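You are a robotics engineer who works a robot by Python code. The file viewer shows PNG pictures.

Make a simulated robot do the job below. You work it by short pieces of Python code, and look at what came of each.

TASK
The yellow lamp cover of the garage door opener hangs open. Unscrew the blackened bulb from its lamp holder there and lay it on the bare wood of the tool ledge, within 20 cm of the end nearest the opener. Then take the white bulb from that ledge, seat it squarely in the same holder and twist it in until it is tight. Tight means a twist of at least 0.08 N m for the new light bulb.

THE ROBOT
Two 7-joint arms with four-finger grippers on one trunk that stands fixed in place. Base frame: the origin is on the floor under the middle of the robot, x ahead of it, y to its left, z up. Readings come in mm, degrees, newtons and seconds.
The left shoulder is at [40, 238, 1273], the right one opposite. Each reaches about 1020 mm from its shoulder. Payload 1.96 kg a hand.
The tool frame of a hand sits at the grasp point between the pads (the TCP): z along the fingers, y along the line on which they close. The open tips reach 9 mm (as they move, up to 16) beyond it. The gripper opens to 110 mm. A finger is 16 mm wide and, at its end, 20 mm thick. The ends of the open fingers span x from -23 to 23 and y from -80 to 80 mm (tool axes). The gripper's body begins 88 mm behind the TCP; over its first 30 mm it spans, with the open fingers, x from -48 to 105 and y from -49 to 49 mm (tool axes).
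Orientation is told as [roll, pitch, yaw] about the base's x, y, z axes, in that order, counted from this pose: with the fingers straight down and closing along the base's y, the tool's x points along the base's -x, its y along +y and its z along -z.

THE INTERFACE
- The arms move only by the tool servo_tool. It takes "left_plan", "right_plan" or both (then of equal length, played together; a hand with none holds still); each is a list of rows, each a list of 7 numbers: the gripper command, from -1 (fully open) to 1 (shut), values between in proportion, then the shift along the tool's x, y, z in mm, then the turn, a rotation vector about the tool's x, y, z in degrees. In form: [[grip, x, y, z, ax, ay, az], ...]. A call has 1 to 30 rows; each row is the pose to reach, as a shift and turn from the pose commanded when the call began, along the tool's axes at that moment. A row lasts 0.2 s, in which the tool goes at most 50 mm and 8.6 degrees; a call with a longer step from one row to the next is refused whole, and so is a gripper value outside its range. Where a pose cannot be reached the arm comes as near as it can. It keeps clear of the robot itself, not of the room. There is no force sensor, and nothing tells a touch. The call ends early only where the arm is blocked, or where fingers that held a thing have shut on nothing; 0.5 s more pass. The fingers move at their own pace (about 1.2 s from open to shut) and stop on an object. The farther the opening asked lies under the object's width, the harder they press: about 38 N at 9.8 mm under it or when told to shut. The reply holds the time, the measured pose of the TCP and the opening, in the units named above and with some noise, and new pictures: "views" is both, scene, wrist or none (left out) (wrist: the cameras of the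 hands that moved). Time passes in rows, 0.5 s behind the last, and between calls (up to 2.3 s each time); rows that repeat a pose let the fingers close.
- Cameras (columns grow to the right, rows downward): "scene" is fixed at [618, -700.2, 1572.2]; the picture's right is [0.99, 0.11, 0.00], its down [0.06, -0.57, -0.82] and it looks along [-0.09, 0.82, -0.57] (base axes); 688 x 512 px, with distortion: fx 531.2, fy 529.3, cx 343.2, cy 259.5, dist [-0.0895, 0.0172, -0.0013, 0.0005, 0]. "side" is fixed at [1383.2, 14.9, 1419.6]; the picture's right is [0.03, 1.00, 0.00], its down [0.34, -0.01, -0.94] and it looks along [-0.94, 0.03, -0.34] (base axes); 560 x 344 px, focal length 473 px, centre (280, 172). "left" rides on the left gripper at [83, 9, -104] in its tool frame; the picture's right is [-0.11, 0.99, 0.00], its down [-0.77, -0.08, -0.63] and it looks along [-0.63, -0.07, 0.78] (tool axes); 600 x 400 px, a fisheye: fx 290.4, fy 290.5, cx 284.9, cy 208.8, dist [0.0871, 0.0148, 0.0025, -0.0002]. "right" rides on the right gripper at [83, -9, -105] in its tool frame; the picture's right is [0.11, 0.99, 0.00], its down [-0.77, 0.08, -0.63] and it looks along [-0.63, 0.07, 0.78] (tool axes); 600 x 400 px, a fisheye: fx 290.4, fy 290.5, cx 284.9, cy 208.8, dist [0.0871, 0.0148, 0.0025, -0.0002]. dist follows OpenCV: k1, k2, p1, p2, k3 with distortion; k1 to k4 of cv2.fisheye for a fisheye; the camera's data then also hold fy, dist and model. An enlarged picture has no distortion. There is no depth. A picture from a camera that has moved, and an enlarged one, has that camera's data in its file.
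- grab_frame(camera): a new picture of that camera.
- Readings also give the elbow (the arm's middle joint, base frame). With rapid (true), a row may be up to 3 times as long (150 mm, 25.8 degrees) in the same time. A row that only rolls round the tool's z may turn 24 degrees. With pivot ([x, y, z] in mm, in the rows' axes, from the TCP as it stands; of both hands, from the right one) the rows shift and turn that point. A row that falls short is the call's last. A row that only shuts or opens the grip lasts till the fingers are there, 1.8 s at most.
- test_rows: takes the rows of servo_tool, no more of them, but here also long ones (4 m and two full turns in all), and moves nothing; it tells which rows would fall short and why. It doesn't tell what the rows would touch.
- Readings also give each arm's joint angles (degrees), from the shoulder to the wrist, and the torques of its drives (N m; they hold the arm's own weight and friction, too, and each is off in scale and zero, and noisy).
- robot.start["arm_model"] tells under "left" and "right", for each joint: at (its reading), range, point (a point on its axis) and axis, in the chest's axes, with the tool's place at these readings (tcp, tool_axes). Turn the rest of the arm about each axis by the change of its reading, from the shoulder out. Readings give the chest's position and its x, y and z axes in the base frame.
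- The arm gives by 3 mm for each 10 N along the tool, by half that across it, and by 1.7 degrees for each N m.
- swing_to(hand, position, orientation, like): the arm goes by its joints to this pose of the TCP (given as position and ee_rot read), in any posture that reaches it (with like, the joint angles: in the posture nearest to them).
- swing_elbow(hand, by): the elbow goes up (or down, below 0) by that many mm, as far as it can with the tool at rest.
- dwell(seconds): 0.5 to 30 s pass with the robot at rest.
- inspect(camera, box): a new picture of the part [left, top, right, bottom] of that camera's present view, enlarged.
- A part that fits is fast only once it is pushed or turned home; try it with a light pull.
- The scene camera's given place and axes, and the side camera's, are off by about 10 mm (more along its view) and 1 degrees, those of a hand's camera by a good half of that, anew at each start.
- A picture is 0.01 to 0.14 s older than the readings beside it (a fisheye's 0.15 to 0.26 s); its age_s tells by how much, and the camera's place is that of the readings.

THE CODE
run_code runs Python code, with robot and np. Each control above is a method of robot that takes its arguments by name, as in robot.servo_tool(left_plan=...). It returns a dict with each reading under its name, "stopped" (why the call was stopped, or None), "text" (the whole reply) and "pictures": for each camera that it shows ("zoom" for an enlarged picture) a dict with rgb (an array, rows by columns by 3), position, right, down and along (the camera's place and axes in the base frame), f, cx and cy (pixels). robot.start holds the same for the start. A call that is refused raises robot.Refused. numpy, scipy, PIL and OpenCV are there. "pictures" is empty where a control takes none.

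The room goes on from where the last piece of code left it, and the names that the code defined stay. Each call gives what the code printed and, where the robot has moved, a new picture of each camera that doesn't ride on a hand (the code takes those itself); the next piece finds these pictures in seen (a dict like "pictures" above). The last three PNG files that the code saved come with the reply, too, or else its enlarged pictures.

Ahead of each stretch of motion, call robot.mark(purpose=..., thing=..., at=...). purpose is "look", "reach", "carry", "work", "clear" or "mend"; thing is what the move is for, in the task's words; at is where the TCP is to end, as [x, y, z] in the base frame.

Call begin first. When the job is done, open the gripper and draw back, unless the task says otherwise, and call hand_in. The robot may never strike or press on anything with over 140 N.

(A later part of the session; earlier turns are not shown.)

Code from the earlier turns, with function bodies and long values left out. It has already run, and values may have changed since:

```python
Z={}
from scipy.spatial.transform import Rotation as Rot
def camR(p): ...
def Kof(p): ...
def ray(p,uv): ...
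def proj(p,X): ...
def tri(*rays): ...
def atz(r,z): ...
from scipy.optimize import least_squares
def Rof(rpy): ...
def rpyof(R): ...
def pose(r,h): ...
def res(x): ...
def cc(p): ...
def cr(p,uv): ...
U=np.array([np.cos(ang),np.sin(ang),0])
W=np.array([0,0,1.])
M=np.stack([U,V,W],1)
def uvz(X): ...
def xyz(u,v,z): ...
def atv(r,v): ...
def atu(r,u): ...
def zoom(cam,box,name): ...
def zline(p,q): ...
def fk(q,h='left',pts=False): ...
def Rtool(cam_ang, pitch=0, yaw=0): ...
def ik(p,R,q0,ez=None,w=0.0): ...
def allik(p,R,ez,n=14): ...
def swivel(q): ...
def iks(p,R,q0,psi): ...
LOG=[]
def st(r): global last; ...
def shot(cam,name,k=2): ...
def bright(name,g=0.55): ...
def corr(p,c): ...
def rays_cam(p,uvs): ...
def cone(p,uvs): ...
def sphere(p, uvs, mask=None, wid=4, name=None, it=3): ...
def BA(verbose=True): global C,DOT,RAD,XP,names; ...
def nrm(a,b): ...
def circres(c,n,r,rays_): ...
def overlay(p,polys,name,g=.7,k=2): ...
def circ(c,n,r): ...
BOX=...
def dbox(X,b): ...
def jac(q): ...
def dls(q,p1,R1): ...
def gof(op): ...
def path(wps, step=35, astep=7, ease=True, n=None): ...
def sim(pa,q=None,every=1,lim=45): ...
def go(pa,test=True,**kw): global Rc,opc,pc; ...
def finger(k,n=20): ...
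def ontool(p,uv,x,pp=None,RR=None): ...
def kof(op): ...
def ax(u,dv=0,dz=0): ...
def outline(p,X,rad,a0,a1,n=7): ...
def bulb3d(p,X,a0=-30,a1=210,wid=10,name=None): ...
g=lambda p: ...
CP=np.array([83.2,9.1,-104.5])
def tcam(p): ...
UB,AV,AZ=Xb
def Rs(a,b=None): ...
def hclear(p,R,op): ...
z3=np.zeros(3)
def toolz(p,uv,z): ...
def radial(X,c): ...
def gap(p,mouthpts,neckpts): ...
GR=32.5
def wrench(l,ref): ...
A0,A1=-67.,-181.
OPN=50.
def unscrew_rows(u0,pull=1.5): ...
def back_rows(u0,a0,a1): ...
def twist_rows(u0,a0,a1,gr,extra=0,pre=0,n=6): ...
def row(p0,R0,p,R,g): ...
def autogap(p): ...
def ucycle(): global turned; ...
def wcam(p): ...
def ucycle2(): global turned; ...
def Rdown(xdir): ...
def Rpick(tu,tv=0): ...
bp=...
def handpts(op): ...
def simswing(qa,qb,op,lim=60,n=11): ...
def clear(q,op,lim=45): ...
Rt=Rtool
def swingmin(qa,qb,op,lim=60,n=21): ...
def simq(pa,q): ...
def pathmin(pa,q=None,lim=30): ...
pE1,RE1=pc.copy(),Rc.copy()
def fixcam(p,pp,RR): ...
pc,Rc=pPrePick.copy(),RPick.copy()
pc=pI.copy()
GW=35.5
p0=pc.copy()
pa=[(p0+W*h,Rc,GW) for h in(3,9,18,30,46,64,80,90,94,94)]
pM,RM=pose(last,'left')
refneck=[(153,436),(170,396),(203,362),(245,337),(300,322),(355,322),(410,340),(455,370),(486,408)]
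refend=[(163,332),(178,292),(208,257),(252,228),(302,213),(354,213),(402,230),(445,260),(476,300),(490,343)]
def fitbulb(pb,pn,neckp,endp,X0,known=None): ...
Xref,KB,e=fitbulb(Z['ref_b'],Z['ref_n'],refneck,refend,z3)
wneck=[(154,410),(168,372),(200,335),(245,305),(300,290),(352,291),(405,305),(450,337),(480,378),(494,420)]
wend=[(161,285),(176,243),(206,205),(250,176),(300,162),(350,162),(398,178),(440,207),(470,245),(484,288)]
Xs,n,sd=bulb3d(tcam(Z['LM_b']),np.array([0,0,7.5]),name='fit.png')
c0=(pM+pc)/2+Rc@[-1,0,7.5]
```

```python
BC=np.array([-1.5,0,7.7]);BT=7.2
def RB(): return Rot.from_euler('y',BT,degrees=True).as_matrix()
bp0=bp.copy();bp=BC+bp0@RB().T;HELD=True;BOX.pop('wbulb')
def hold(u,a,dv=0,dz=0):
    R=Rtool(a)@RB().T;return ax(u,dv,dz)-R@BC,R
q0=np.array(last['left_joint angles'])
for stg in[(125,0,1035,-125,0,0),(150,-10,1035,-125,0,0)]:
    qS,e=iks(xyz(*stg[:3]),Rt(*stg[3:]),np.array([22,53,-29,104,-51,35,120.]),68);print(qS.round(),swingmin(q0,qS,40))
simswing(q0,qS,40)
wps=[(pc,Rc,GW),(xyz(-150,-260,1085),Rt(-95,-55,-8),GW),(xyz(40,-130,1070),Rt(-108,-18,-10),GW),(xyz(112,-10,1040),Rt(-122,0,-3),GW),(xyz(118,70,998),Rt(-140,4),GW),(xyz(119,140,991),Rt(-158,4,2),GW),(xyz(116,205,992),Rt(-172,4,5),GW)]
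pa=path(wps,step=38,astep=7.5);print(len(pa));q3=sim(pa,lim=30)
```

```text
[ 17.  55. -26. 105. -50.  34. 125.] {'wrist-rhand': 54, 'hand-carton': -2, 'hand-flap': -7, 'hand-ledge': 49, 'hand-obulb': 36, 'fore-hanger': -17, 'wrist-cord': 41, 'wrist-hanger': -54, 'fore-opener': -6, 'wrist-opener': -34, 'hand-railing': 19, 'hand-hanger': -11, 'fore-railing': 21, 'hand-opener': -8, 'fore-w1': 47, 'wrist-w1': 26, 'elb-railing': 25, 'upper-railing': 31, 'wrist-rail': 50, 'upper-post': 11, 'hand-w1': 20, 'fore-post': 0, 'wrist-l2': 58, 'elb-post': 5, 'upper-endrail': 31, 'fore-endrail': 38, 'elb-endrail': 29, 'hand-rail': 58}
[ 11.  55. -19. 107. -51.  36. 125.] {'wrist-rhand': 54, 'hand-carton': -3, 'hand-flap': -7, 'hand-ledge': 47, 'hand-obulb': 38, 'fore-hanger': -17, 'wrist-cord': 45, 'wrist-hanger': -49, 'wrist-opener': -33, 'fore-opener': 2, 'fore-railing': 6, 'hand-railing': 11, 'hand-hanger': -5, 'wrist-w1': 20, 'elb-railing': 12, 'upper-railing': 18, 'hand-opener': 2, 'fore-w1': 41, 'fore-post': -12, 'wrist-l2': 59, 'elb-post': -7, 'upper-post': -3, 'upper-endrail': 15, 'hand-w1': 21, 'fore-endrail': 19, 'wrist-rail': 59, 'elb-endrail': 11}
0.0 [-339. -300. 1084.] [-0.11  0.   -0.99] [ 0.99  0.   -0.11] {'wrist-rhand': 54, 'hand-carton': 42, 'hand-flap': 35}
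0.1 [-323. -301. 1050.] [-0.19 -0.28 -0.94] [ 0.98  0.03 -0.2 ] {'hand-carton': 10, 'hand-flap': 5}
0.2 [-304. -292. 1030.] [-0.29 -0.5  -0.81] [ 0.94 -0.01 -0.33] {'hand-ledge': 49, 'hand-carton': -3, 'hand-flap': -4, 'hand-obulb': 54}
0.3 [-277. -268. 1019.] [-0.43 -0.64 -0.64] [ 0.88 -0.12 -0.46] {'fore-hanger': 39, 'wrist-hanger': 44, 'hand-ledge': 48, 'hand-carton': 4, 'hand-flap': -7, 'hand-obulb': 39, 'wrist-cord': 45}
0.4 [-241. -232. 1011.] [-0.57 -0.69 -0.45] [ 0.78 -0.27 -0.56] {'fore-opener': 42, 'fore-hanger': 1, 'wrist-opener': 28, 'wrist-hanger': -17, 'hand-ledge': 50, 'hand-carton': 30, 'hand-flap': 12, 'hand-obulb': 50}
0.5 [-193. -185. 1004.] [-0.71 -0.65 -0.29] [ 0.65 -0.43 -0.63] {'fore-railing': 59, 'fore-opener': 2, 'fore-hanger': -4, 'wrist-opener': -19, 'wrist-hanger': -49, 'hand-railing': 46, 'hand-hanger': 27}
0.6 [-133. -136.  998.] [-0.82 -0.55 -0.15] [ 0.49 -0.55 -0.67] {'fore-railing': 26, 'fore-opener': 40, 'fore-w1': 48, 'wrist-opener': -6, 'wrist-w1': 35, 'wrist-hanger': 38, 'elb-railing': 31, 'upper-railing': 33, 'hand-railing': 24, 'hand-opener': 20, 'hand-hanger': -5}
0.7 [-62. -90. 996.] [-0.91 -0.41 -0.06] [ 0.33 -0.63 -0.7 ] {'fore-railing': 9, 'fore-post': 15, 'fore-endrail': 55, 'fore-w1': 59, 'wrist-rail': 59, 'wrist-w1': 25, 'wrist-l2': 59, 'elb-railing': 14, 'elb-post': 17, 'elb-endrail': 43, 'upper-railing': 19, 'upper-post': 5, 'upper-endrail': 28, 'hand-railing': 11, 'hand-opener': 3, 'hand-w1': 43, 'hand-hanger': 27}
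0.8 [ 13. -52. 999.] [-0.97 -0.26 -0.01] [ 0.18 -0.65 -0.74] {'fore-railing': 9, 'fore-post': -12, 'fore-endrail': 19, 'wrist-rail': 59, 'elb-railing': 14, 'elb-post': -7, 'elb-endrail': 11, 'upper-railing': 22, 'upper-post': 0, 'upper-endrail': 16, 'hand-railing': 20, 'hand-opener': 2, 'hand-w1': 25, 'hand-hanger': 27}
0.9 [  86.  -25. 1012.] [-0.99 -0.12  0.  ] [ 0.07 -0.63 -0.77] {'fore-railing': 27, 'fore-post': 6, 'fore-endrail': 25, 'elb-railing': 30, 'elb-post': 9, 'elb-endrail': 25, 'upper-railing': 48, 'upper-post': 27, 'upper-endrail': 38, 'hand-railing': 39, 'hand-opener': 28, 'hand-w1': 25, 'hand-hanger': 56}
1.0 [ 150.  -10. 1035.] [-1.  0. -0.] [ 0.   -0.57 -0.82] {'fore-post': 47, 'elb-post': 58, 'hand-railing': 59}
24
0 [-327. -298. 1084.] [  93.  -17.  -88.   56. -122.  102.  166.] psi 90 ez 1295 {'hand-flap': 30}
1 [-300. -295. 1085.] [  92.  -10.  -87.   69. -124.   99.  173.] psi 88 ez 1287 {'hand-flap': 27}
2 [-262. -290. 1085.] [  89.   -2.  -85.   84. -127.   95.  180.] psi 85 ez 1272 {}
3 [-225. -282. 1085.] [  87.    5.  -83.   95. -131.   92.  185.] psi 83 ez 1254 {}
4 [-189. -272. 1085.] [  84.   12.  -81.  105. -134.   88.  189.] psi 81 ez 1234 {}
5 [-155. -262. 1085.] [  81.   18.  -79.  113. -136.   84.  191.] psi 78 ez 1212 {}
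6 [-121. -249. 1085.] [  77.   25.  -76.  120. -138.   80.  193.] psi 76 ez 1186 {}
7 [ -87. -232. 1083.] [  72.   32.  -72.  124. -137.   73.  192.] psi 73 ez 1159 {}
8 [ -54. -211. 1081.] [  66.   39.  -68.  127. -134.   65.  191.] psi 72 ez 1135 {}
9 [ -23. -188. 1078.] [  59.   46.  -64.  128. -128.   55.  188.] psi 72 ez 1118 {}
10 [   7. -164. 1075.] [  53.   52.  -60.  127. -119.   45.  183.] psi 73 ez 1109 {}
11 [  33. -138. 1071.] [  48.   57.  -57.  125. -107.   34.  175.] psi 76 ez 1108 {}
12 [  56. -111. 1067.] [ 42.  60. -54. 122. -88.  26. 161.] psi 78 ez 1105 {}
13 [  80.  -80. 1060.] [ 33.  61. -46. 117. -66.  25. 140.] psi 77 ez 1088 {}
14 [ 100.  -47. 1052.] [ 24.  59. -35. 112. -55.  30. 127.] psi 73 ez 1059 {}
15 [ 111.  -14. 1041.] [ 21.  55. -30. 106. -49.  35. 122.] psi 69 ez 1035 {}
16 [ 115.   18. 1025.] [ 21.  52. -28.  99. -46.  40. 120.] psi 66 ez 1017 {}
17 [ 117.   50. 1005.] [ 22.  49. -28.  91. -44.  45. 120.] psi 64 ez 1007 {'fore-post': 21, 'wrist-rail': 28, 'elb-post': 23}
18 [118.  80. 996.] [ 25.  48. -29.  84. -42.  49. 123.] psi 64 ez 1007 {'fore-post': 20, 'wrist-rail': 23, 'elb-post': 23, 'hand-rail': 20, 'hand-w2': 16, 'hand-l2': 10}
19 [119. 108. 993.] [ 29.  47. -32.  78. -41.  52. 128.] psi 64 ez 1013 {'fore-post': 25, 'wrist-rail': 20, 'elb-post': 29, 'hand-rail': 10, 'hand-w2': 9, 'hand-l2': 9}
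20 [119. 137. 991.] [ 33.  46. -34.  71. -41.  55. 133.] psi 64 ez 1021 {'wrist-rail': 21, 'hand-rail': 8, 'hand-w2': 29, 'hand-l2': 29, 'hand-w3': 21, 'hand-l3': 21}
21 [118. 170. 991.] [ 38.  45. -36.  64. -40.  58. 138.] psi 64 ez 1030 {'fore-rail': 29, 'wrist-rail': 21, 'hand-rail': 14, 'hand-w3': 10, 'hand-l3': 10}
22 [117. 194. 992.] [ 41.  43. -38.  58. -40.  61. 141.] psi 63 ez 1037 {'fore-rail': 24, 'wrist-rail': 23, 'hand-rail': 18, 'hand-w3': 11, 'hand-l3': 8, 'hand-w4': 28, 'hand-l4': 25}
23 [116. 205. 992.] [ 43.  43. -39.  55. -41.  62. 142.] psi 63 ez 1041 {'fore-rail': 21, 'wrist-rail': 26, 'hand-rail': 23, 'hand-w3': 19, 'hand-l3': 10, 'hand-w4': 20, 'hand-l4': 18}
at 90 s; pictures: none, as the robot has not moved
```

```python
wps=[(pc,Rc,GW),(xyz(-270,-290,1086),Rt(-69,-73,-3),GW),(xyz(-150,-260,1085),Rt(-62,-55,-8),GW),(xyz(40,-130,1070),Rt(-92,-18,-10),GW),(xyz(112,-10,1040),Rt(-118,0,-3),GW),(xyz(119,70,998),Rt(-138,4),GW),(xyz(121,140,990),Rt(-158,4,2),GW),(xyz(116,207,992),Rt(-172,4,6),GW)]
pa=path(wps,step=38,astep=7.5);print(len(pa));q3=sim(pa,lim=30)
print(max(np.degrees(Rot.from_matrix(a[1].T@b[1]).magnitude()) for a,b in zip(pa,pa[1:])),max(np.linalg.norm(a[0]-b[0]) for a,b in zip(pa,pa[1:])))
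print(robot.test_rows(left_plan=[row(pc,Rc,p,R,gof(op)) for p,R,op in pa])['text'])
for psi in(35,42,50):
    q,e=iks(pa[-1][0],pa[-1][1],q3,psi);ez=fk(q,pts=True)[2][3][2]
    pb=path([pa[-1],hold(74,-176)+(GW,)],step=15)+[hold(73.5,a)+(40,) for a in np.linspace(-176,-66,23)]
    print(psi,round(ez),pathmin(pb,q))
```

```text
27
0 [-335. -298. 1085.] [  93.  -19.  -89.   52. -121.  102.  161.] psi 91 ez 1298 {}
1 [-325. -297. 1085.] [  93.  -16.  -89.   58. -122.  100.  161.] psi 91 ez 1296 {}
2 [-306. -295. 1086.] [  93.  -11.  -88.   67. -123.   98.  159.] psi 90 ez 1293 {'hand-flap': 28}
3 [-283. -292. 1086.] [  92.   -6.  -87.   77. -124.   95.  158.] psi 89 ez 1289 {'hand-flap': 29}
4 [-257. -288. 1086.] [  91.   -1.  -87.   86. -125.   91.  158.] psi 88 ez 1281 {}
5 [-220. -280. 1086.] [  89.    6.  -86.   97. -128.   87.  160.] psi 86 ez 1269 {}
6 [-180. -270. 1085.] [  87.   14.  -84.  107. -131.   83.  161.] psi 84 ez 1251 {}
7 [-144. -258. 1085.] [  83.   21.  -82.  115. -134.   78.  162.] psi 82 ez 1227 {}
8 [-111. -243. 1084.] [  79.   28.  -79.  121. -135.   73.  163.] psi 79 ez 1199 {}
9 [ -77. -224. 1082.] [  73.   36.  -75.  125. -134.   66.  164.] psi 76 ez 1170 {}
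10 [ -44. -203. 1080.] [  67.   43.  -71.  127. -131.   58.  164.] psi 75 ez 1146 {}
11 [ -14. -181. 1077.] [  60.   49.  -66.  127. -124.   49.  164.] psi 75 ez 1129 {}
12 [  14. -157. 1074.] [  54.   54.  -62.  126. -115.   39.  162.] psi 76 ez 1120 {}
13 [  37. -133. 1070.] [  49.   58.  -60.  124. -103.   30.  158.] psi 78 ez 1117 {}
14 [  58. -108. 1066.] [ 43.  61. -56. 121. -84.  24. 146.] psi 79 ez 1112 {}
15 [  79.  -82. 1061.] [ 35.  61. -48. 118. -66.  24. 130.] psi 78 ez 1095 {}
16 [  96.  -55. 1054.] [ 27.  60. -39. 113. -55.  27. 121.] psi 75 ez 1070 {}
17 [ 108.  -27. 1046.] [ 23.  57. -33. 108. -49.  32. 116.] psi 72 ez 1049 {}
18 [ 114.    1. 1035.] [ 21.  55. -30. 102. -45.  36. 115.] psi 69 ez 1033 {}
19 [ 117.   31. 1017.] [ 22.  52. -30.  95. -42.  41. 115.] psi 67 ez 1019 {}
20 [ 119.   60. 1001.] [ 24.  50. -30.  88. -40.  45. 117.] psi 66 ez 1013 {'fore-post': 26, 'wrist-rail': 27, 'elb-post': 29, 'hand-w2': 30, 'hand-l2': 23}
21 [120.  86. 995.] [ 27.  49. -32.  82. -39.  49. 121.] psi 66 ez 1016 {'fore-post': 27, 'wrist-rail': 22, 'hand-rail': 21, 'hand-w2': 13, 'hand-l2': 10}
22 [121. 111. 992.] [ 30.  48. -35.  77. -38.  52. 126.] psi 67 ez 1021 {'wrist-rail': 21, 'hand-rail': 10, 'hand-w2': 10, 'hand-l2': 10}
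23 [121. 138. 990.] [ 34.  47. -37.  71. -37.  55. 131.] psi 67 ez 1028 {'wrist-rail': 22, 'hand-rail': 9, 'hand-w2': 30, 'hand-l2': 30, 'hand-w3': 20, 'hand-l3': 20}
24 [120. 170. 990.] [ 38.  46. -39.  64. -37.  57. 136.] psi 66 ez 1035 {'fore-rail': 29, 'wrist-rail': 22, 'hand-rail': 15, 'hand-w3': 10, 'hand-l3': 10}
25 [117. 196. 991.] [ 42.  44. -41.  58. -37.  59. 140.] psi 66 ez 1042 {'fore-rail': 23, 'wrist-rail': 23, 'hand-rail': 19, 'hand-w3': 12, 'hand-l3': 8, 'hand-w4': 27, 'hand-l4': 24}
26 [116. 207. 992.] [ 43.  44. -41.  56. -37.  60. 142.] psi 65 ez 1045 {'fore-rail': 20, 'wrist-rail': 25, 'hand-rail': 23, 'hand-w3': 21, 'hand-l3': 11, 'hand-w4': 19, 'hand-l4': 18}
8.449591231629965 41.25836831343033
every row is in reach
35 990 (array([ 48.638,  27.476, -12.538,  33.141, -80.822,  91.245,  29.625]), {'fore-railing': 15, 'fore-post': 7, 'wrist-rail': 11, 'elb-railing': 27, 'elb-post': 22, 'upper-railing': 19, 'upper-post': 7, 'hand-rail': 16, 'hand-w3': 4, 'hand-l3': 1, 'hand-w4': 3, 'hand-l4': 1, 'hand-opener': 4, 'fore-rail': 25})
42 1001 (array([ 48.943,  28.503, -16.79 ,  33.141, -76.036,  89.869,  29.31 ]), {'fore-railing': 25, 'fore-post': 11, 'wrist-rail': 11, 'elb-post': 24, 'upper-post': 14, 'hand-rail': 16, 'hand-w3': 4, 'hand-l3': 1, 'hand-w4': 3, 'hand-l4': 1, 'hand-opener': 4, 'fore-rail': 24, 'upper-railing': 29})
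50 1014 (array([ 49.424,  29.699, -21.935,  33.14 , -70.325,  88.343,  28.767]), {'fore-rail': 20, 'fore-post': 24, 'wrist-rail': 11, 'upper-post': 26, 'hand-rail': 16, 'hand-w3': 4, 'hand-l3': 1, 'hand-w4': 3, 'hand-l4': 1, 'hand-opener': 4})
at 90 s; pictures: scene, side
```

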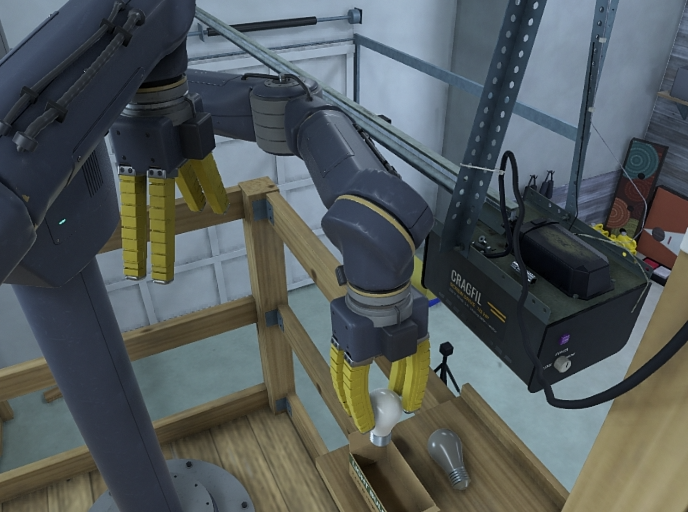

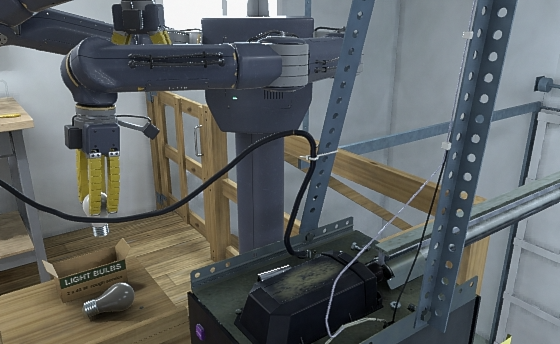

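```python
r=go(pa);assert r and not r['stopped']
q,e=iks(pc,Rc,np.array(last['left_joint angles']),45);by=fk(q,pts=True)[2][3][2]-fk(np.array(last['left_joint angles']),pts=True)[2][3][2];print(by)
r=robot.swing_elbow(hand='left',by=float(by-3));st(r)
shot('left','LN')
zoom('left',[190,95,380,285],'LN_b');print(bulb3d(tcam(Z['LN_b']),np.array([0,0,7.5])))
zoom('left',[238,105,312,170],'LN_n');bright('LN_n',.6)
zoom('left',[225,85,335,185],'LN_m');bright('LN_m',.55)
```

```text
t 95.4 stop None uvz [115.4 205.6 990.1] z [-0.992  0.108  0.064] x [-0.116 -0.984 -0.139] open 39.7
  q [ 40.6  41.7 -34.   56.1 -45.   60.9 145.2] psi 59.1 elbow [ 505. -119. 1033.] tau [25.97, 13.09, 10.56, 6.79, 1.48, 0.47, 0.02]
-25.242641625239685
t 96.3 stop None uvz [115.9 205.7 989.9] z [-0.992  0.108  0.064] x [-0.116 -0.984 -0.139] open 39.7
  q [ 37.3  36.6 -19.   56.1 -63.   66.4 150.7] psi 45.0 elbow [ 481. -133. 1004.] tau [25.8, 12.57, 8.79, 8.53, 1.49, 0.23, 0.02]
(array([-0.29 ,  0.701,  8.006]), np.int64(44), np.float64(0.3942704154950477))
at 96 s; pictures: scene, side, LN_b.png, LN_n.png, LN_m.png
```

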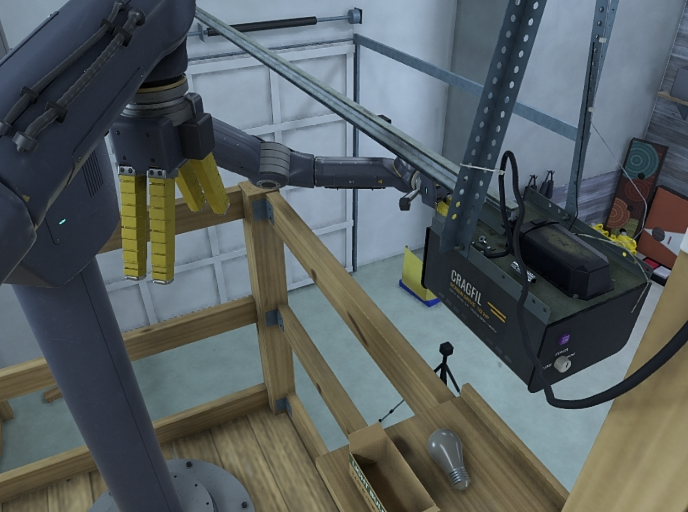

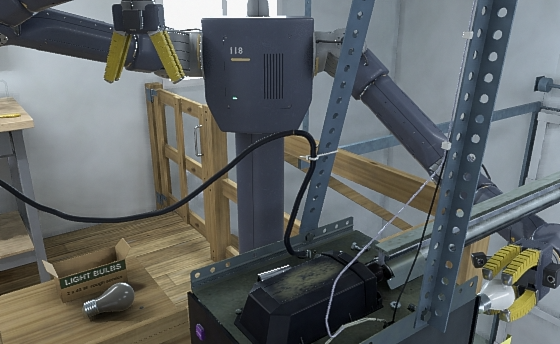

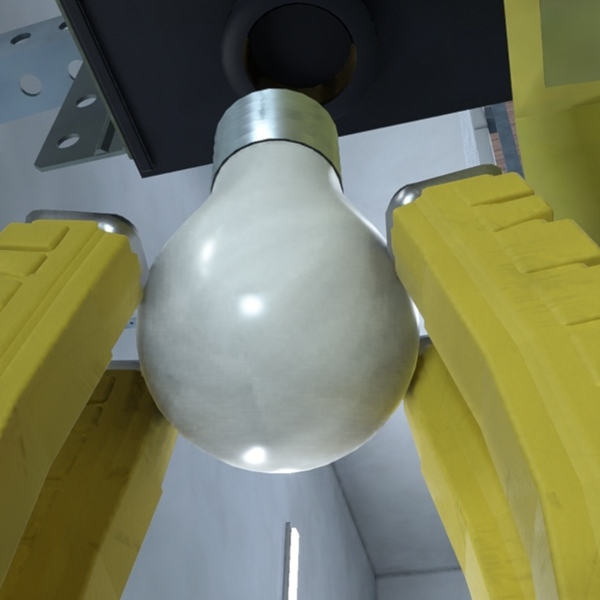

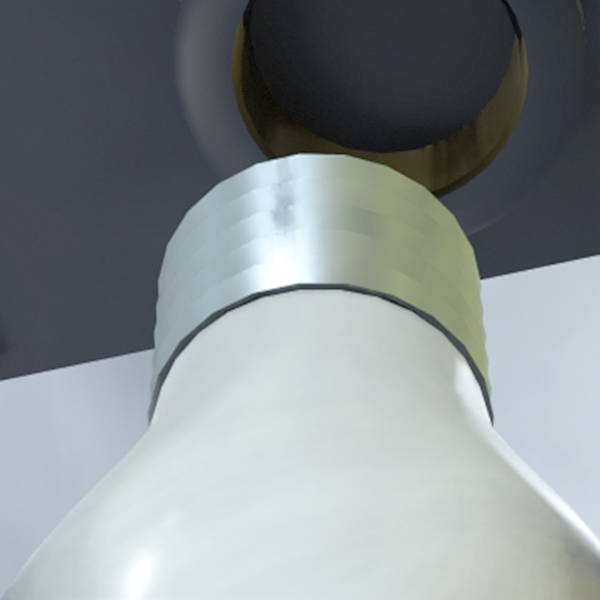

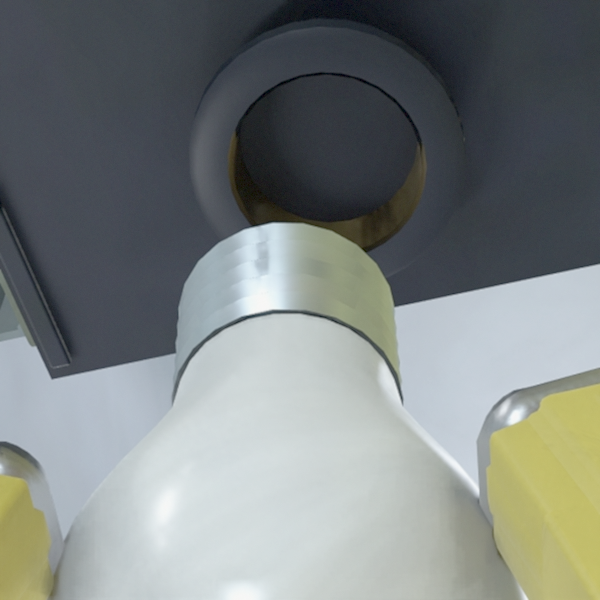

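```python
wneck=[(150,408),(163,370),(196,331),(245,299),(298,286),(350,286),(400,299),(447,331),(478,373),(491,414)]
wend=[(158,280),(172,236),(205,194),(248,168),(298,154),(346,155),(395,171),(436,200),(466,238),(481,282)]
Xc,ft_,e=fitbulb(Z['LN_b'],Z['LN_n'],wneck,wend,np.array([0,0,7.5]),KB);print(Xc,ft_,e)
pN=np.mean([l['left_position'] for l in LOG[-2:]]+[Z['LN']['position']-Rc@CP],0);print(uvz(pN))
def mouthfit(p,pts,pp,RR):
    q=fixcam(dict(p),pp,RR);a=[cr(q,x) for x in pts]
    f=least_squares(lambda x:circres(xyz(13.1,x[0],x[1]),U,x[2],a),[209,991,14]);return f.x,np.abs(f.fun).max()
print(mouthfit(Z['LN_m'],[(325,73),(390,94),(420,130),(428,165),(410,222),(370,250),(250,225),(229,168),(240,120),(275,86)],pN,Rc))
print(mouthfit(Z['empty1'],[(348,211),(410,232),(443,270),(452,310),(435,365),(395,394),(255,350),(245,305),(258,262),(295,224)],xyz(114.6,206.15,991.05),RE1))
print(mouthfit(Z['ref_n'],[(320,146),(400,163),(455,208),(483,255),(491,295),(153,290),(167,240),(205,188),(260,156)],xyz(78.0,209,990.8),Rs(-181)))
print(np.degrees(Rot.from_matrix(Rc.T@pose(last,'left')[1]).as_rotvec()))
```

```text
[-1.95   0.466 10.211] [ 8.605 -0.006  2.77 ] 0.15192197418548511
[116.07  205.748 990.477]
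(array([206.729, 989.869,  13.807]), np.float64(0.3033376350813332))
(array([208.606, 990.966,  13.784]), np.float64(0.36109593450968386))
(array([207.294, 990.657,  14.013]), np.float64(0.08144612452642534))
[-0.358 -0.135  0.029]
at 96 s; pictures: none, as the robot has not moved
```

```python
BC=np.array([-1.6,0,8.2]);BT=7.8;bp=BC+bp0@RB().T
pc=pN.copy();AV,AZ=209.0,991.4
AS=-176.
pa=path([(pc,Rc,GW),hold(82,AS)+(GW,)],step=10,astep=2);pa+=pa[-1:]*2
print(pathmin(pa))
r=go(pa)
zoom('left',[235,100,315,170],'LO_n');bright('LO_n',.55)
zoom('side',[455,250,555,344],'DO');
```

```text
(array([ 38.417,  36.063, -21.679,  58.954, -65.134,  59.573, 161.253]), {'fore-post': 13, 'wrist-rail': 10, 'elb-post': 25, 'upper-post': 17, 'hand-rail': 16, 'hand-w3': 14, 'hand-l3': 2, 'hand-w4': 15, 'hand-l4': 11, 'fore-rail': 24, 'hand-opener': 13})
t 97.7 stop None uvz [ 90.5 207.1 993.2] z [-0.991  0.132  0.01 ] x [-0.132 -0.989 -0.066] open 39.7
  q [ 38.4  35.7 -20.5  58.9 -66.7  60.5 161.7] psi 44.6 elbow [ 474. -129. 1006.] tau [26.44, 11.56, 9.7, 9.14, 1.41, 0.23, -0.07]
at 98 s; pictures: scene, side, LO_n.png, DO.png
```

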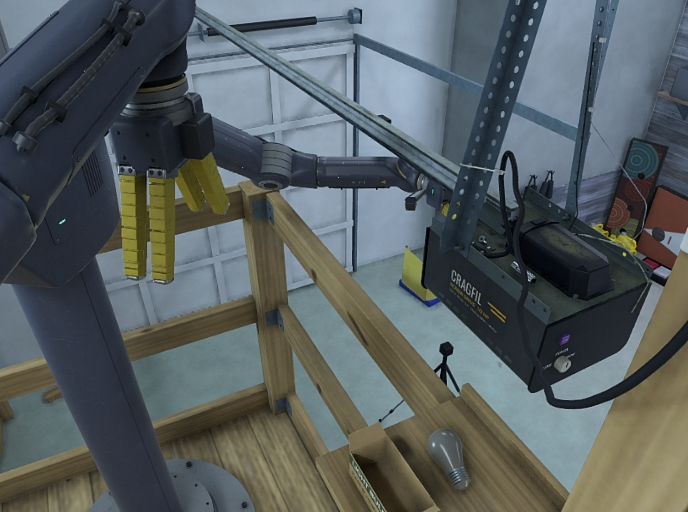

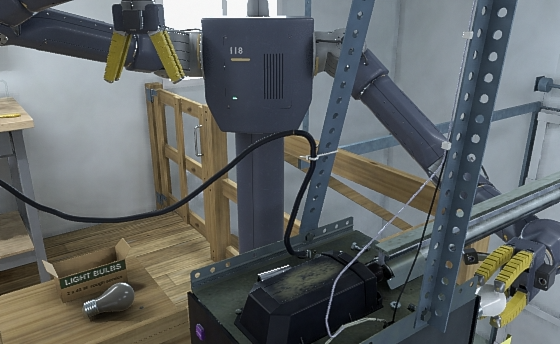

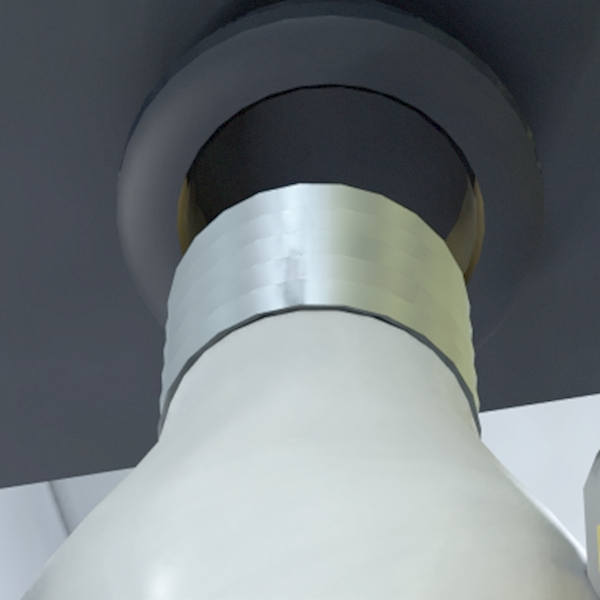

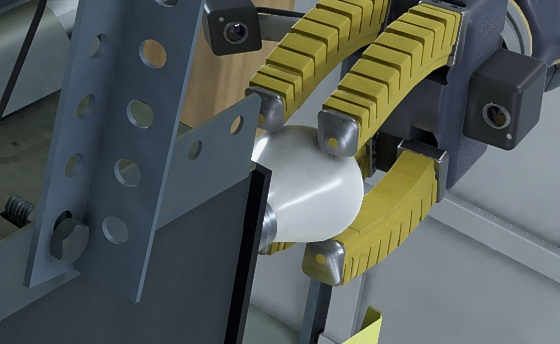

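```python
def cfit(p,pts,pp,RR,u,rad):
    q=fixcam(dict(p),pp,RR);a=[cr(q,x) for x in pts]
    f=least_squares(lambda x:circres(xyz(u,x[0],x[1]),U,rad,a),[209,991]);return f.x
print(uvz(pc))
m=cfit(Z['LO_n'],[(335,85),(400,100),(450,136),(474,178),(485,225),(474,275),(178,215),(188,175),(220,128),(275,95)],pc,Rc,13.1,13.9)
e_=cfit(Z['LO_n'],[(168,297),(180,260),(210,222),(250,197),(297,184),(342,185),(387,199),(425,225),(452,260),(466,298)],pc,Rc,82-55.5,13.23)
print('now',m,e_,e_-m)
pr_=xyz(78,209,990.8)
m=cfit(Z['ref_n'],[(320,146),(400,163),(455,208),(483,255),(491,295),(153,290),(167,240),(205,188),(260,156)],pr_,Rs(-181),13.1,13.9);e_=cfit(Z['ref_n'],refend,pr_,Rs(-181),77.9-55.5,13.23);print('free old',m,e_,e_-m)
pr_=xyz(73.2,209.2,991.6)
m=cfit(Z['n0'],[(335,171),(410,188),(465,230),(495,278),(505,320),(164,315),(178,268),(215,215),(270,182)],pr_,Rs(-181),13.1,13.9);e_=cfit(Z['n0'],[(177,312),(200,267),(238,230),(285,210),(335,205),(385,213),(430,235),(466,268),(490,310)],pr_,Rs(-181),73.1-55.5,13.23);print('threaded old',m,e_,e_-m)
```

```text
[ 89.907 206.309 991.212]
now [207.123 989.321] [207.922 990.842] [0.798 1.521]
free old [207.145 990.635] [207.94  990.315] [ 0.795 -0.32 ]
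threaded old [207.582 990.413] [207.654 990.457] [0.073 0.043]
at 98 s; pictures: none, as the robot has not moved
```

```python
pc=pc+M@np.array([0.3,0.75,1.5])
pa=[hold(u,AS)+(GW,) for u in(81,78.5,76,74,72.5,71.8,71.8,71.8)]
r=go(pa)
zoom('left',[235,100,315,170],'n');bright('n',.55);print(autogap(wcam(Z['n'])),wrench(last,np.array([26.4,11.6,9.7,9.1,1.41,.23,-.05])),uvz(pc))
zoom('left',[190,95,380,285],'b');print(bulb3d(tcam(Z['b']),np.array([0,0,7.5])))
```

```text
t 99.4 stop None uvz [ 81.9 205.5 991.8] z [-0.991  0.132  0.01 ] x [-0.132 -0.989 -0.068] open 39.7
  q [ 38.9  34.9 -20.9  58.3 -66.8  59.9 161.7] psi 44.1 elbow [ 466. -129. 1006.] tau [24.52, 8.38, 7.52, 8.19, 0.78, -0.08, 0.05]
{'mouth': np.float64(-5.4), 'dy': (np.float64(-0.5), np.float64(-0.5)), 'gap': np.float64(23.6)} [ 4.98  -1.353  3.746] [ 79.707 206.309 991.212]
(array([-0.251,  0.602,  7.709]), np.int64(46), np.float64(0.4198610760522502))
at 99 s; pictures: scene, side, n.png, b.png
```

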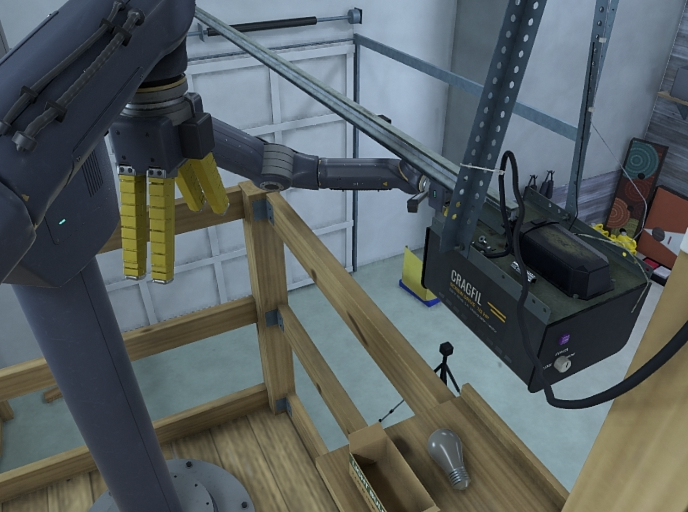

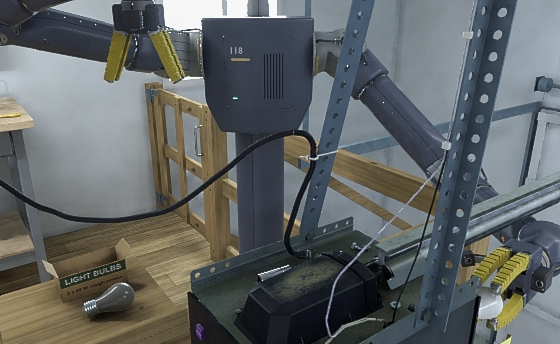

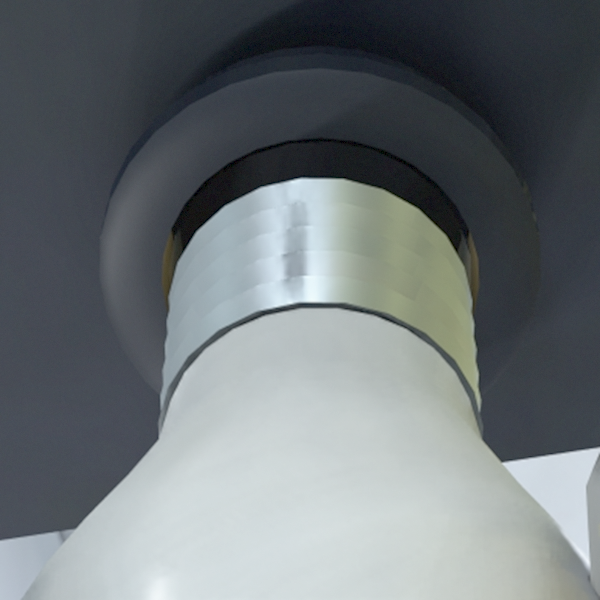

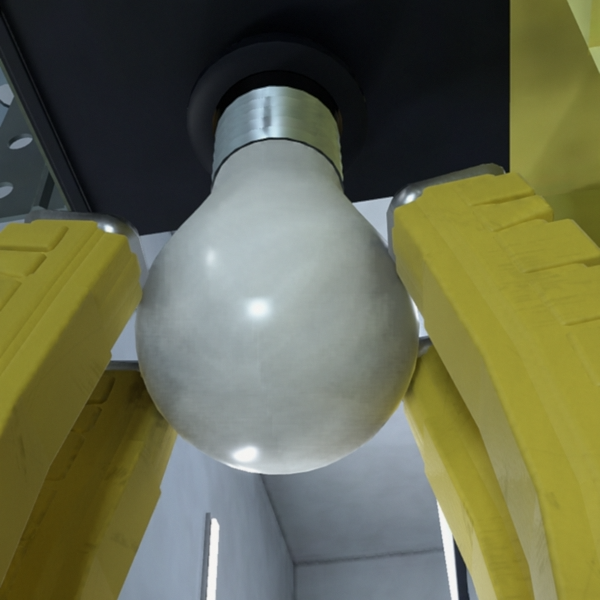

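```python
robot.mark(purpose='work',thing='white bulb',at=ax(UB).tolist())
AE=-67.
pa=[hold(71.8-(a-AS)/100,a)+(GW,) for a in np.r_[AS+3,np.linspace(AS+9,AE-4,13),AE,AE,AE]]
print(pathmin([w[:2]+(40,) for w in pa]))
r=go(pa)
zoom('left',[235,100,315,170],'n');bright('n',.55);print(autogap(wcam(Z['n'])),uvz(pc))
shot('left','L')
zoom('side',[455,250,555,344],'DP');
```

```text
(array([ 49.229,  28.323, -17.656,  32.36 , -74.808,  90.114,  29.353]), {'fore-rail': 26, 'fore-post': 17, 'wrist-rail': 12, 'upper-post': 17, 'hand-rail': 19, 'hand-opener': 2, 'hand-w3': 3, 'hand-l3': 1, 'hand-w4': 2, 'hand-l4': 2, 'fore-railing': 24, 'upper-railing': 29})
t 102.9 stop None uvz [ 80.2 211.5 989.1] z [-0.99  -0.052  0.128] x [-0.138  0.384 -0.913] open 39.8
  q [ 49.1  28.9 -19.3  32.8 -72.5  89.3  29.5] psi 36.8 elbow [ 402. -100. 1041.] tau [30.79, 6.54, 5.51, 9.15, 1.34, 0.04, -0.07]
{'mouth': np.float64(-4.6), 'dy': (np.float64(-0.25), np.float64(-0.25)), 'gap': np.float64(21.9)} [ 78.617 210.054 988.916]
at 103 s; pictures: scene, side, n.png, L.png, DP.png
```

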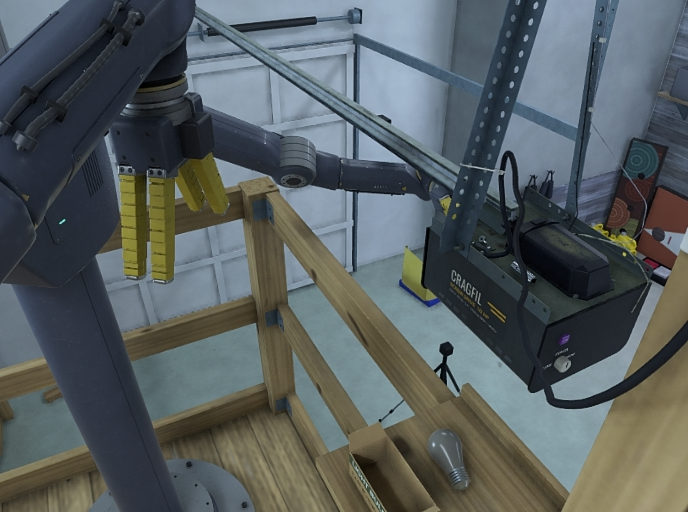

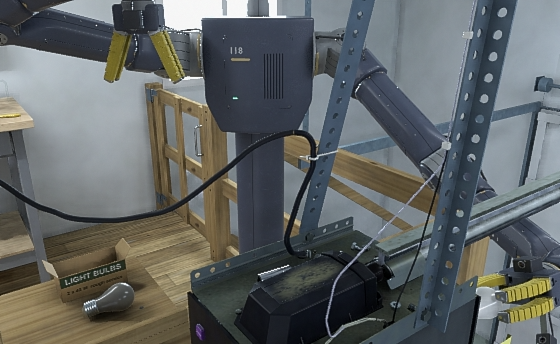

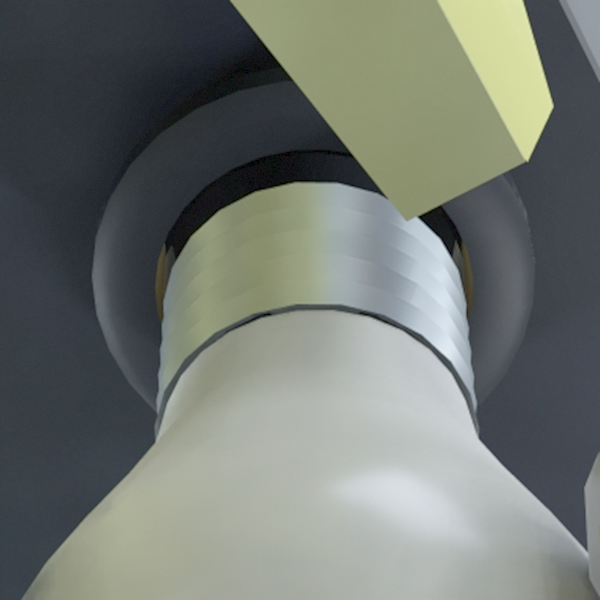

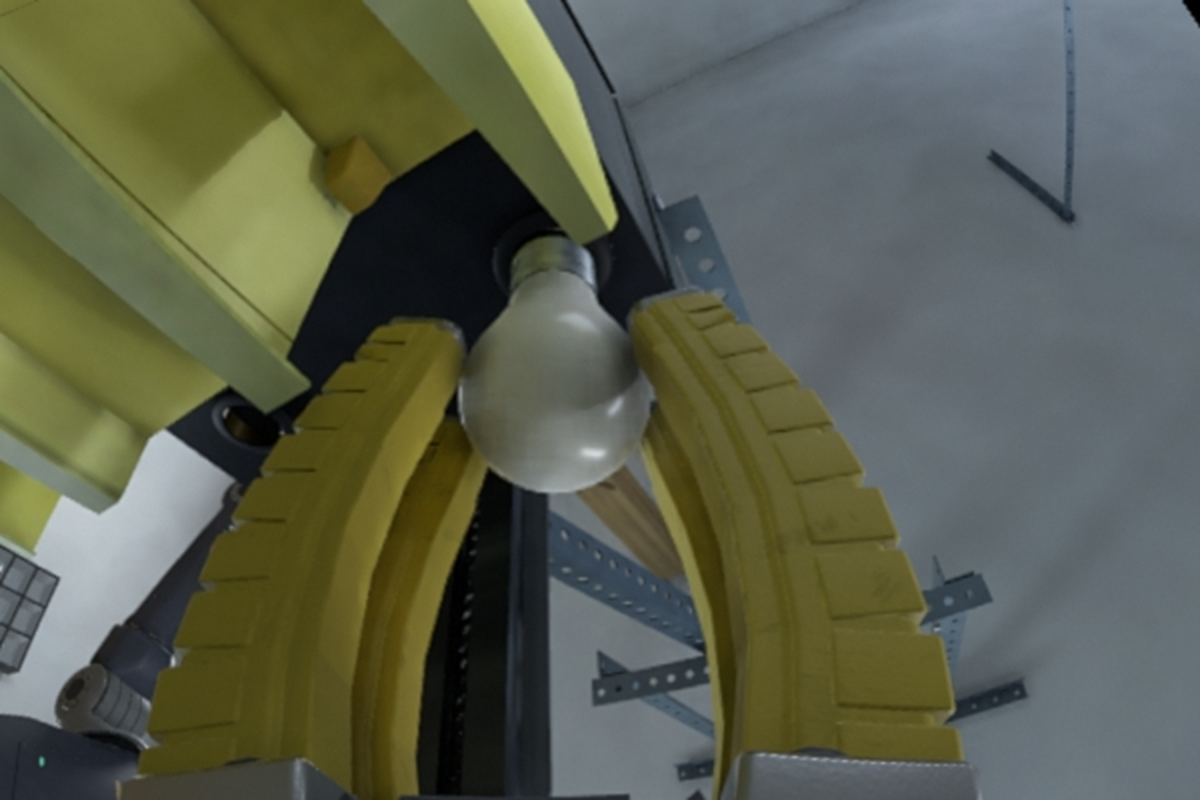

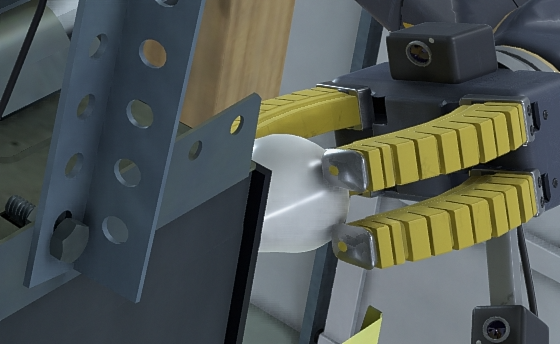

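```python
r=go([hold(74.8,AE)+(GW,)]*3,test=False)
zoom('left',[235,100,315,170],'n');bright('n',.55);print(autogap(wcam(Z['n'])),uvz(pc))
```

```text
t 103.6 stop None uvz [ 80.9 211.3 989.1] z [-0.991 -0.046  0.126] x [-0.134  0.386 -0.913] open 39.1
  q [ 48.8  29.1 -19.2  33.4 -72.4  89.   29.9] psi 37.0 elbow [ 402. -102. 1038.] tau [28.78, 9.6, 6.33, 8.7, 1.56, 1.03, 0.08]
{'mouth': np.float64(-1.1), 'dy': (np.float64(-0.25), np.float64(-0.5)), 'gap': np.float64(22.1)} [ 82.707 210.054 988.916]
at 104 s; pictures: scene, side, n.png
```

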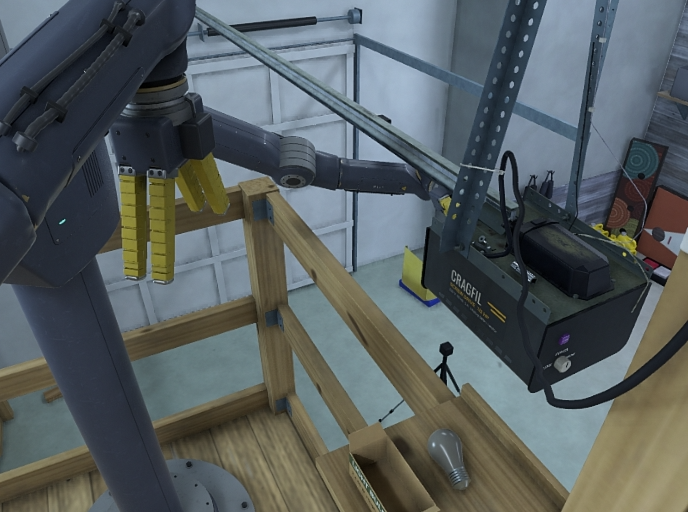

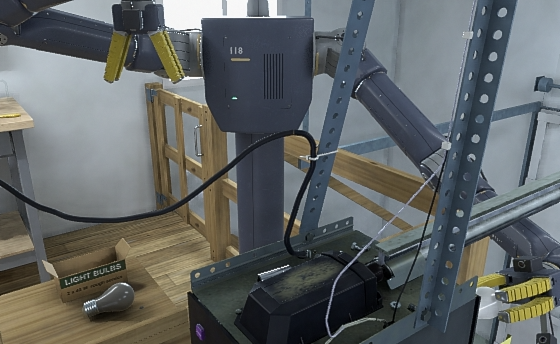

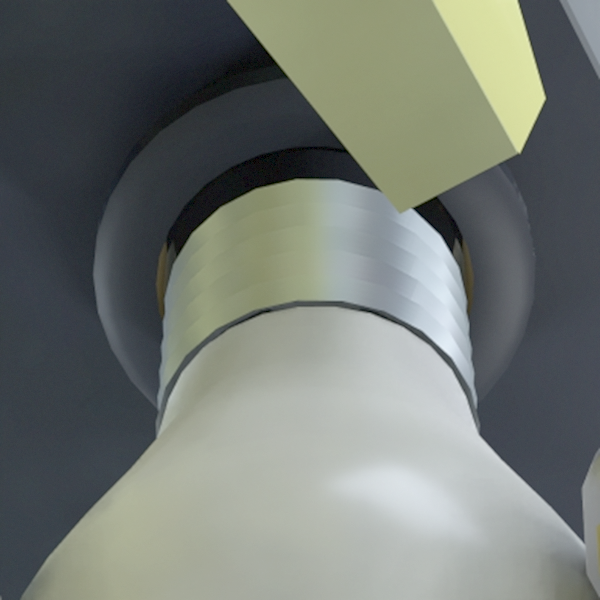

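```python
HELD=False;inn=109.;US=73.5
def uin(): return US-inn/100
pa=[hold(72.6,AE)+(GW,),hold(72.6,AE)+(OPN+2,)]+path([hold(72.6,AE)+(OPN+2,),(ax(uin()),Rs(-80),OPN+2)],n=3,ease=False)
print(pathmin(pa))
r=go(pa,test=False)
zoom('left',[190,95,380,285],'b');Xt,n,sd=bulb3d(tcam(Z['b']),z3);print(Xt,n,sd)
pa=back_rows(uin(),-80,A1)+[(ax(uin()),Rs(A1),GR)]*2+twist_rows(uin(),A1,A0,GR,-0.3,pre=-.3);pa+=pa[-1:]
pa=[(p,R,OPN+2 if o==OPN else o) for p,R,o in pa]
q_,mn=pathmin(pa);print(mn)
```

```text
(array([ 45.426,  31.729, -20.286,  46.015, -74.42 ,  76.478,  56.852]), {'fore-rail': 16, 'hand-w3': 1, 'hand-l3': 0, 'wrist-rail': 25, 'hand-w4': 29, 'hand-l4': 30})
t 105.5 stop None uvz [ 72.3 209.3 991.3] z [-1.     0.    -0.004] x [ 0.004  0.174 -0.985] open 53.3
  q [ 45.3  31.2 -18.5  45.9 -76.7  77.4  57.1] psi 38.0 elbow [ 425. -111. 1026.] tau [28.09, 8.96, 7.81, 8.91, 1.65, 0.29, -0.11]
[ 1.249  0.39  -0.676] 48 0.2607433388744133
{'fore-rail': 13, 'wrist-rail': 22, 'hand-w3': 6, 'hand-l3': 2, 'hand-w4': 6, 'hand-l4': 2, 'hand-rail': 22}
at 105 s; pictures: scene, side, b.png
```

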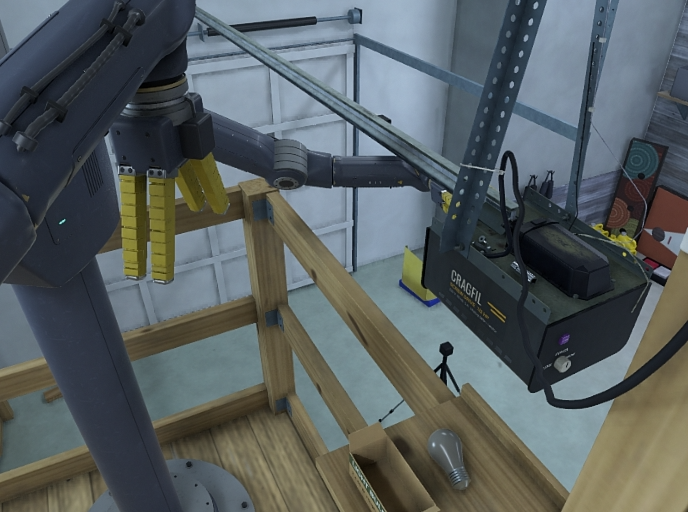

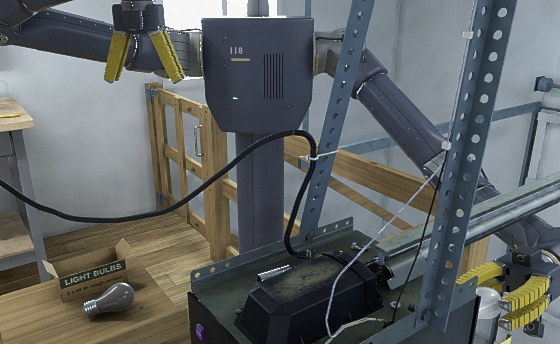

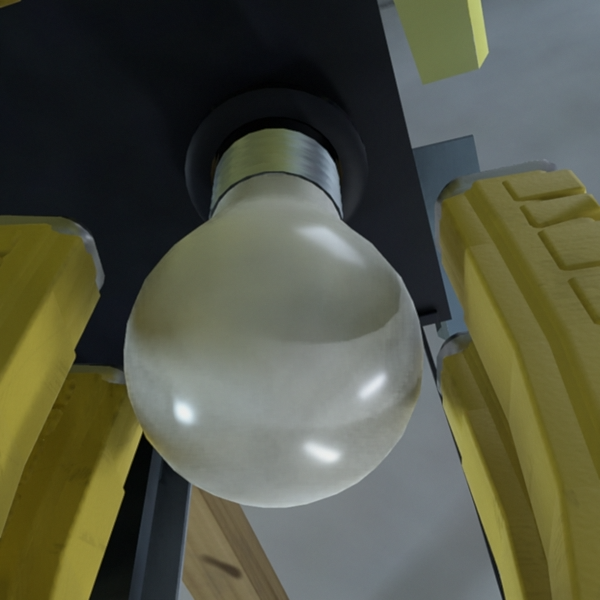

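```python
def report():
    zoom('left',[238,113,312,173],'n');gp=autogap(wcam(Z['n']));bright('n');print('in',inn,'expect',round(23.1-inn/100,2),gp,'tau7',last['left_joint torques'][6]);return gp['gap']
r=go(pa,test=False);inn+=114;g_=report()
def scycle(gr=GR):
    global inn
    pa=[(pc,Rc,OPN)]+back_rows(uin(),A0,A1)+[(ax(uin()),Rs(A1),gr)]*2+twist_rows(uin(),A1,A0,gr);pa+=pa[-1:]
    r=go(pa,test=False);inn+=114;return report()
for k in range(2):
    if abs(g_-(23.1-inn/100))>.6 or last['stopped']: break
    g_=scycle()
```

```text
t 109.9 stop None uvz [ 71.4 209.6 991.6] z [-1.     0.002 -0.001] x [ 0.001  0.394 -0.919] open 35.7
  q [ 45.   30.9 -17.5  46.2 -77.6  77.4  44.3] psi 37.1 elbow [ 422. -110. 1021.] tau [27.55, 7.16, 5.79, 8.16, 0.91, 0.48, 0.04]
in 223.0 expect 20.87 {'mouth': np.float64(-4.3), 'dy': (np.float64(-0.25), np.float64(-0.25)), 'gap': np.float64(20.7)} tau7 0.04
t 115.1 stop None uvz [ 71.4 208.1 992.5] z [-1.    -0.005 -0.002] x [-0.     0.394 -0.919] open 34.6
  q [ 45.5  31.4 -19.5  46.  -75.6  76.8  43.8] psi 38.9 elbow [ 425. -109. 1026.] tau [28.65, 6.83, 6.86, 9.14, 1.37, 0.75, -0.02]
in 337.0 expect 19.73 {'mouth': np.float64(-4.0), 'dy': (np.float64(-0.5), np.float64(-0.5)), 'gap': np.float64(19.7)} tau7 -0.02
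t 120.1 stop None uvz [ 68.7 209.  992.7] z [-1.     0.    -0.002] x [ 0.002  0.399 -0.917] open 33.9
  q [ 45.3  30.7 -17.8  45.9 -77.6  77.3  44.1] psi 37.1 elbow [ 420. -113. 1022.] tau [28.55, 9.41, 7.29, 9.65, 1.42, 0.48, -0.01]
in 451.0 expect 18.59 {'mouth': np.float64(-2.9), 'dy': (np.float64(-0.5), np.float64(-0.5)), 'gap': np.float64(18.5)} tau7 -0.01
at 120 s; pictures: scene, side, n.png
```

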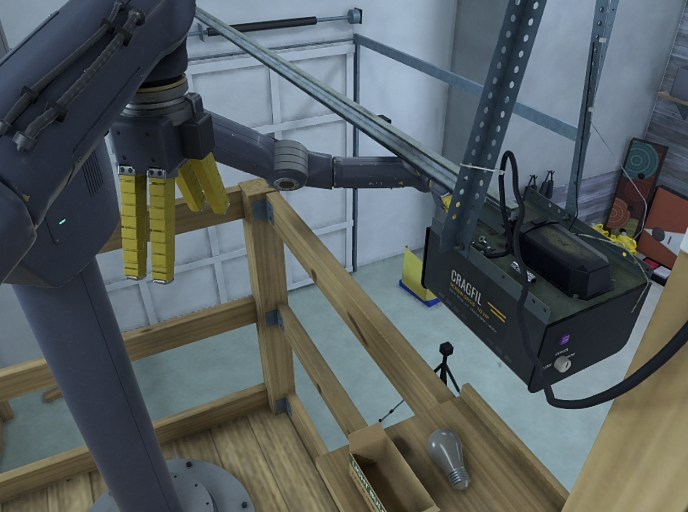

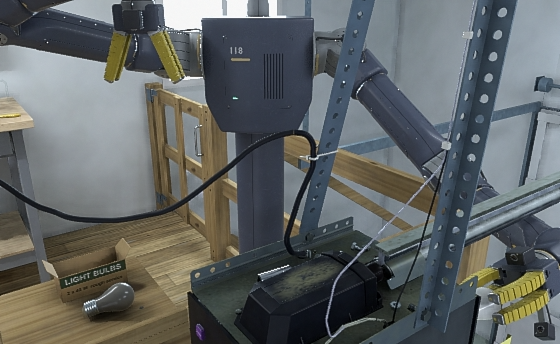

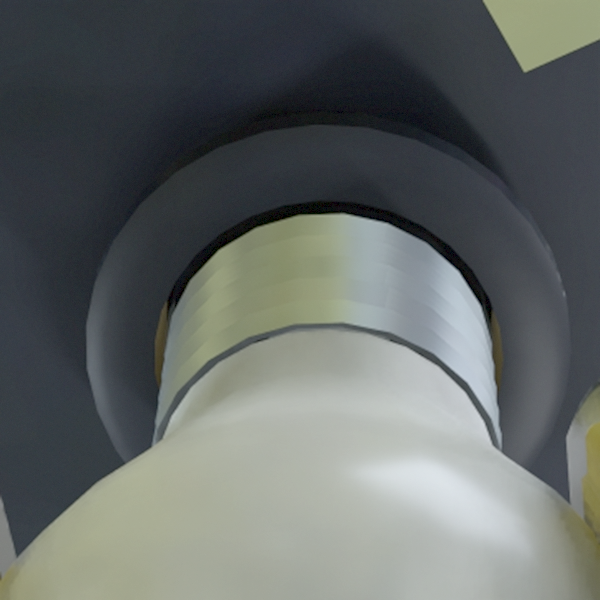

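```python
for k in range(3):
    if abs(g_-(23.05-inn/100))>.6 or last['stopped'] or abs(last['left_joint torques'][6])>.17: break
    g_=scycle()
t7=np.array([l['left_joint torques'][6] for l in LOG]);print(t7.mean(),t7.std())
```

```text
t 125.4 stop None uvz [ 68.1 209.  992.9] z [-1.     0.    -0.001] x [ 0.001  0.394 -0.919] open 34.1
  q [ 45.6  31.2 -19.6  45.9 -75.5  76.6  43.9] psi 38.8 elbow [ 425. -111. 1029.] tau [28.6, 8.89, 7.81, 8.53, 1.44, 0.48, -0.07]
in 565.0 expect 17.45 {'mouth': np.float64(-3.7), 'dy': (np.float64(-0.5), np.float64(-0.5)), 'gap': np.float64(17.3)} tau7 -0.07
t 130.8 stop None uvz [ 67.3 209.2 992.3] z [-1.     0.002 -0.001] x [ 0.002  0.396 -0.918] open 35.5
  q [ 45.5  30.5 -18.   45.7 -77.5  77.3  44. ] psi 37.0 elbow [ 418. -110. 1028.] tau [28.87, 8.61, 6.31, 9.37, 1.22, 0.71, 0.03]
in 679.0 expect 16.31 {'mouth': np.float64(-3.3), 'dy': (np.float64(-0.5), np.float64(-0.5)), 'gap': np.float64(16.2)} tau7 0.03
t 135.8 stop None uvz [ 65.5 210.  991.9] z [-1.    -0.002 -0.001] x [ 0.     0.397 -0.918] open 35.2
  q [ 45.5  30.5 -18.2  45.7 -77.3  77.1  43.9] psi 37.2 elbow [ 418. -110. 1028.] tau [28.67, 8.98, 6.5, 8.89, 1.39, 1.0, 0.0]
in 793.0 expect 15.17 {'mouth': np.float64(-2.8), 'dy': (np.float64(-0.5), np.float64(-0.5)), 'gap': np.float64(15.1)} tau7 0.0
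-0.018695652173913047 0.05447810472235508
at 136 s; pictures: scene, side, n.png
```

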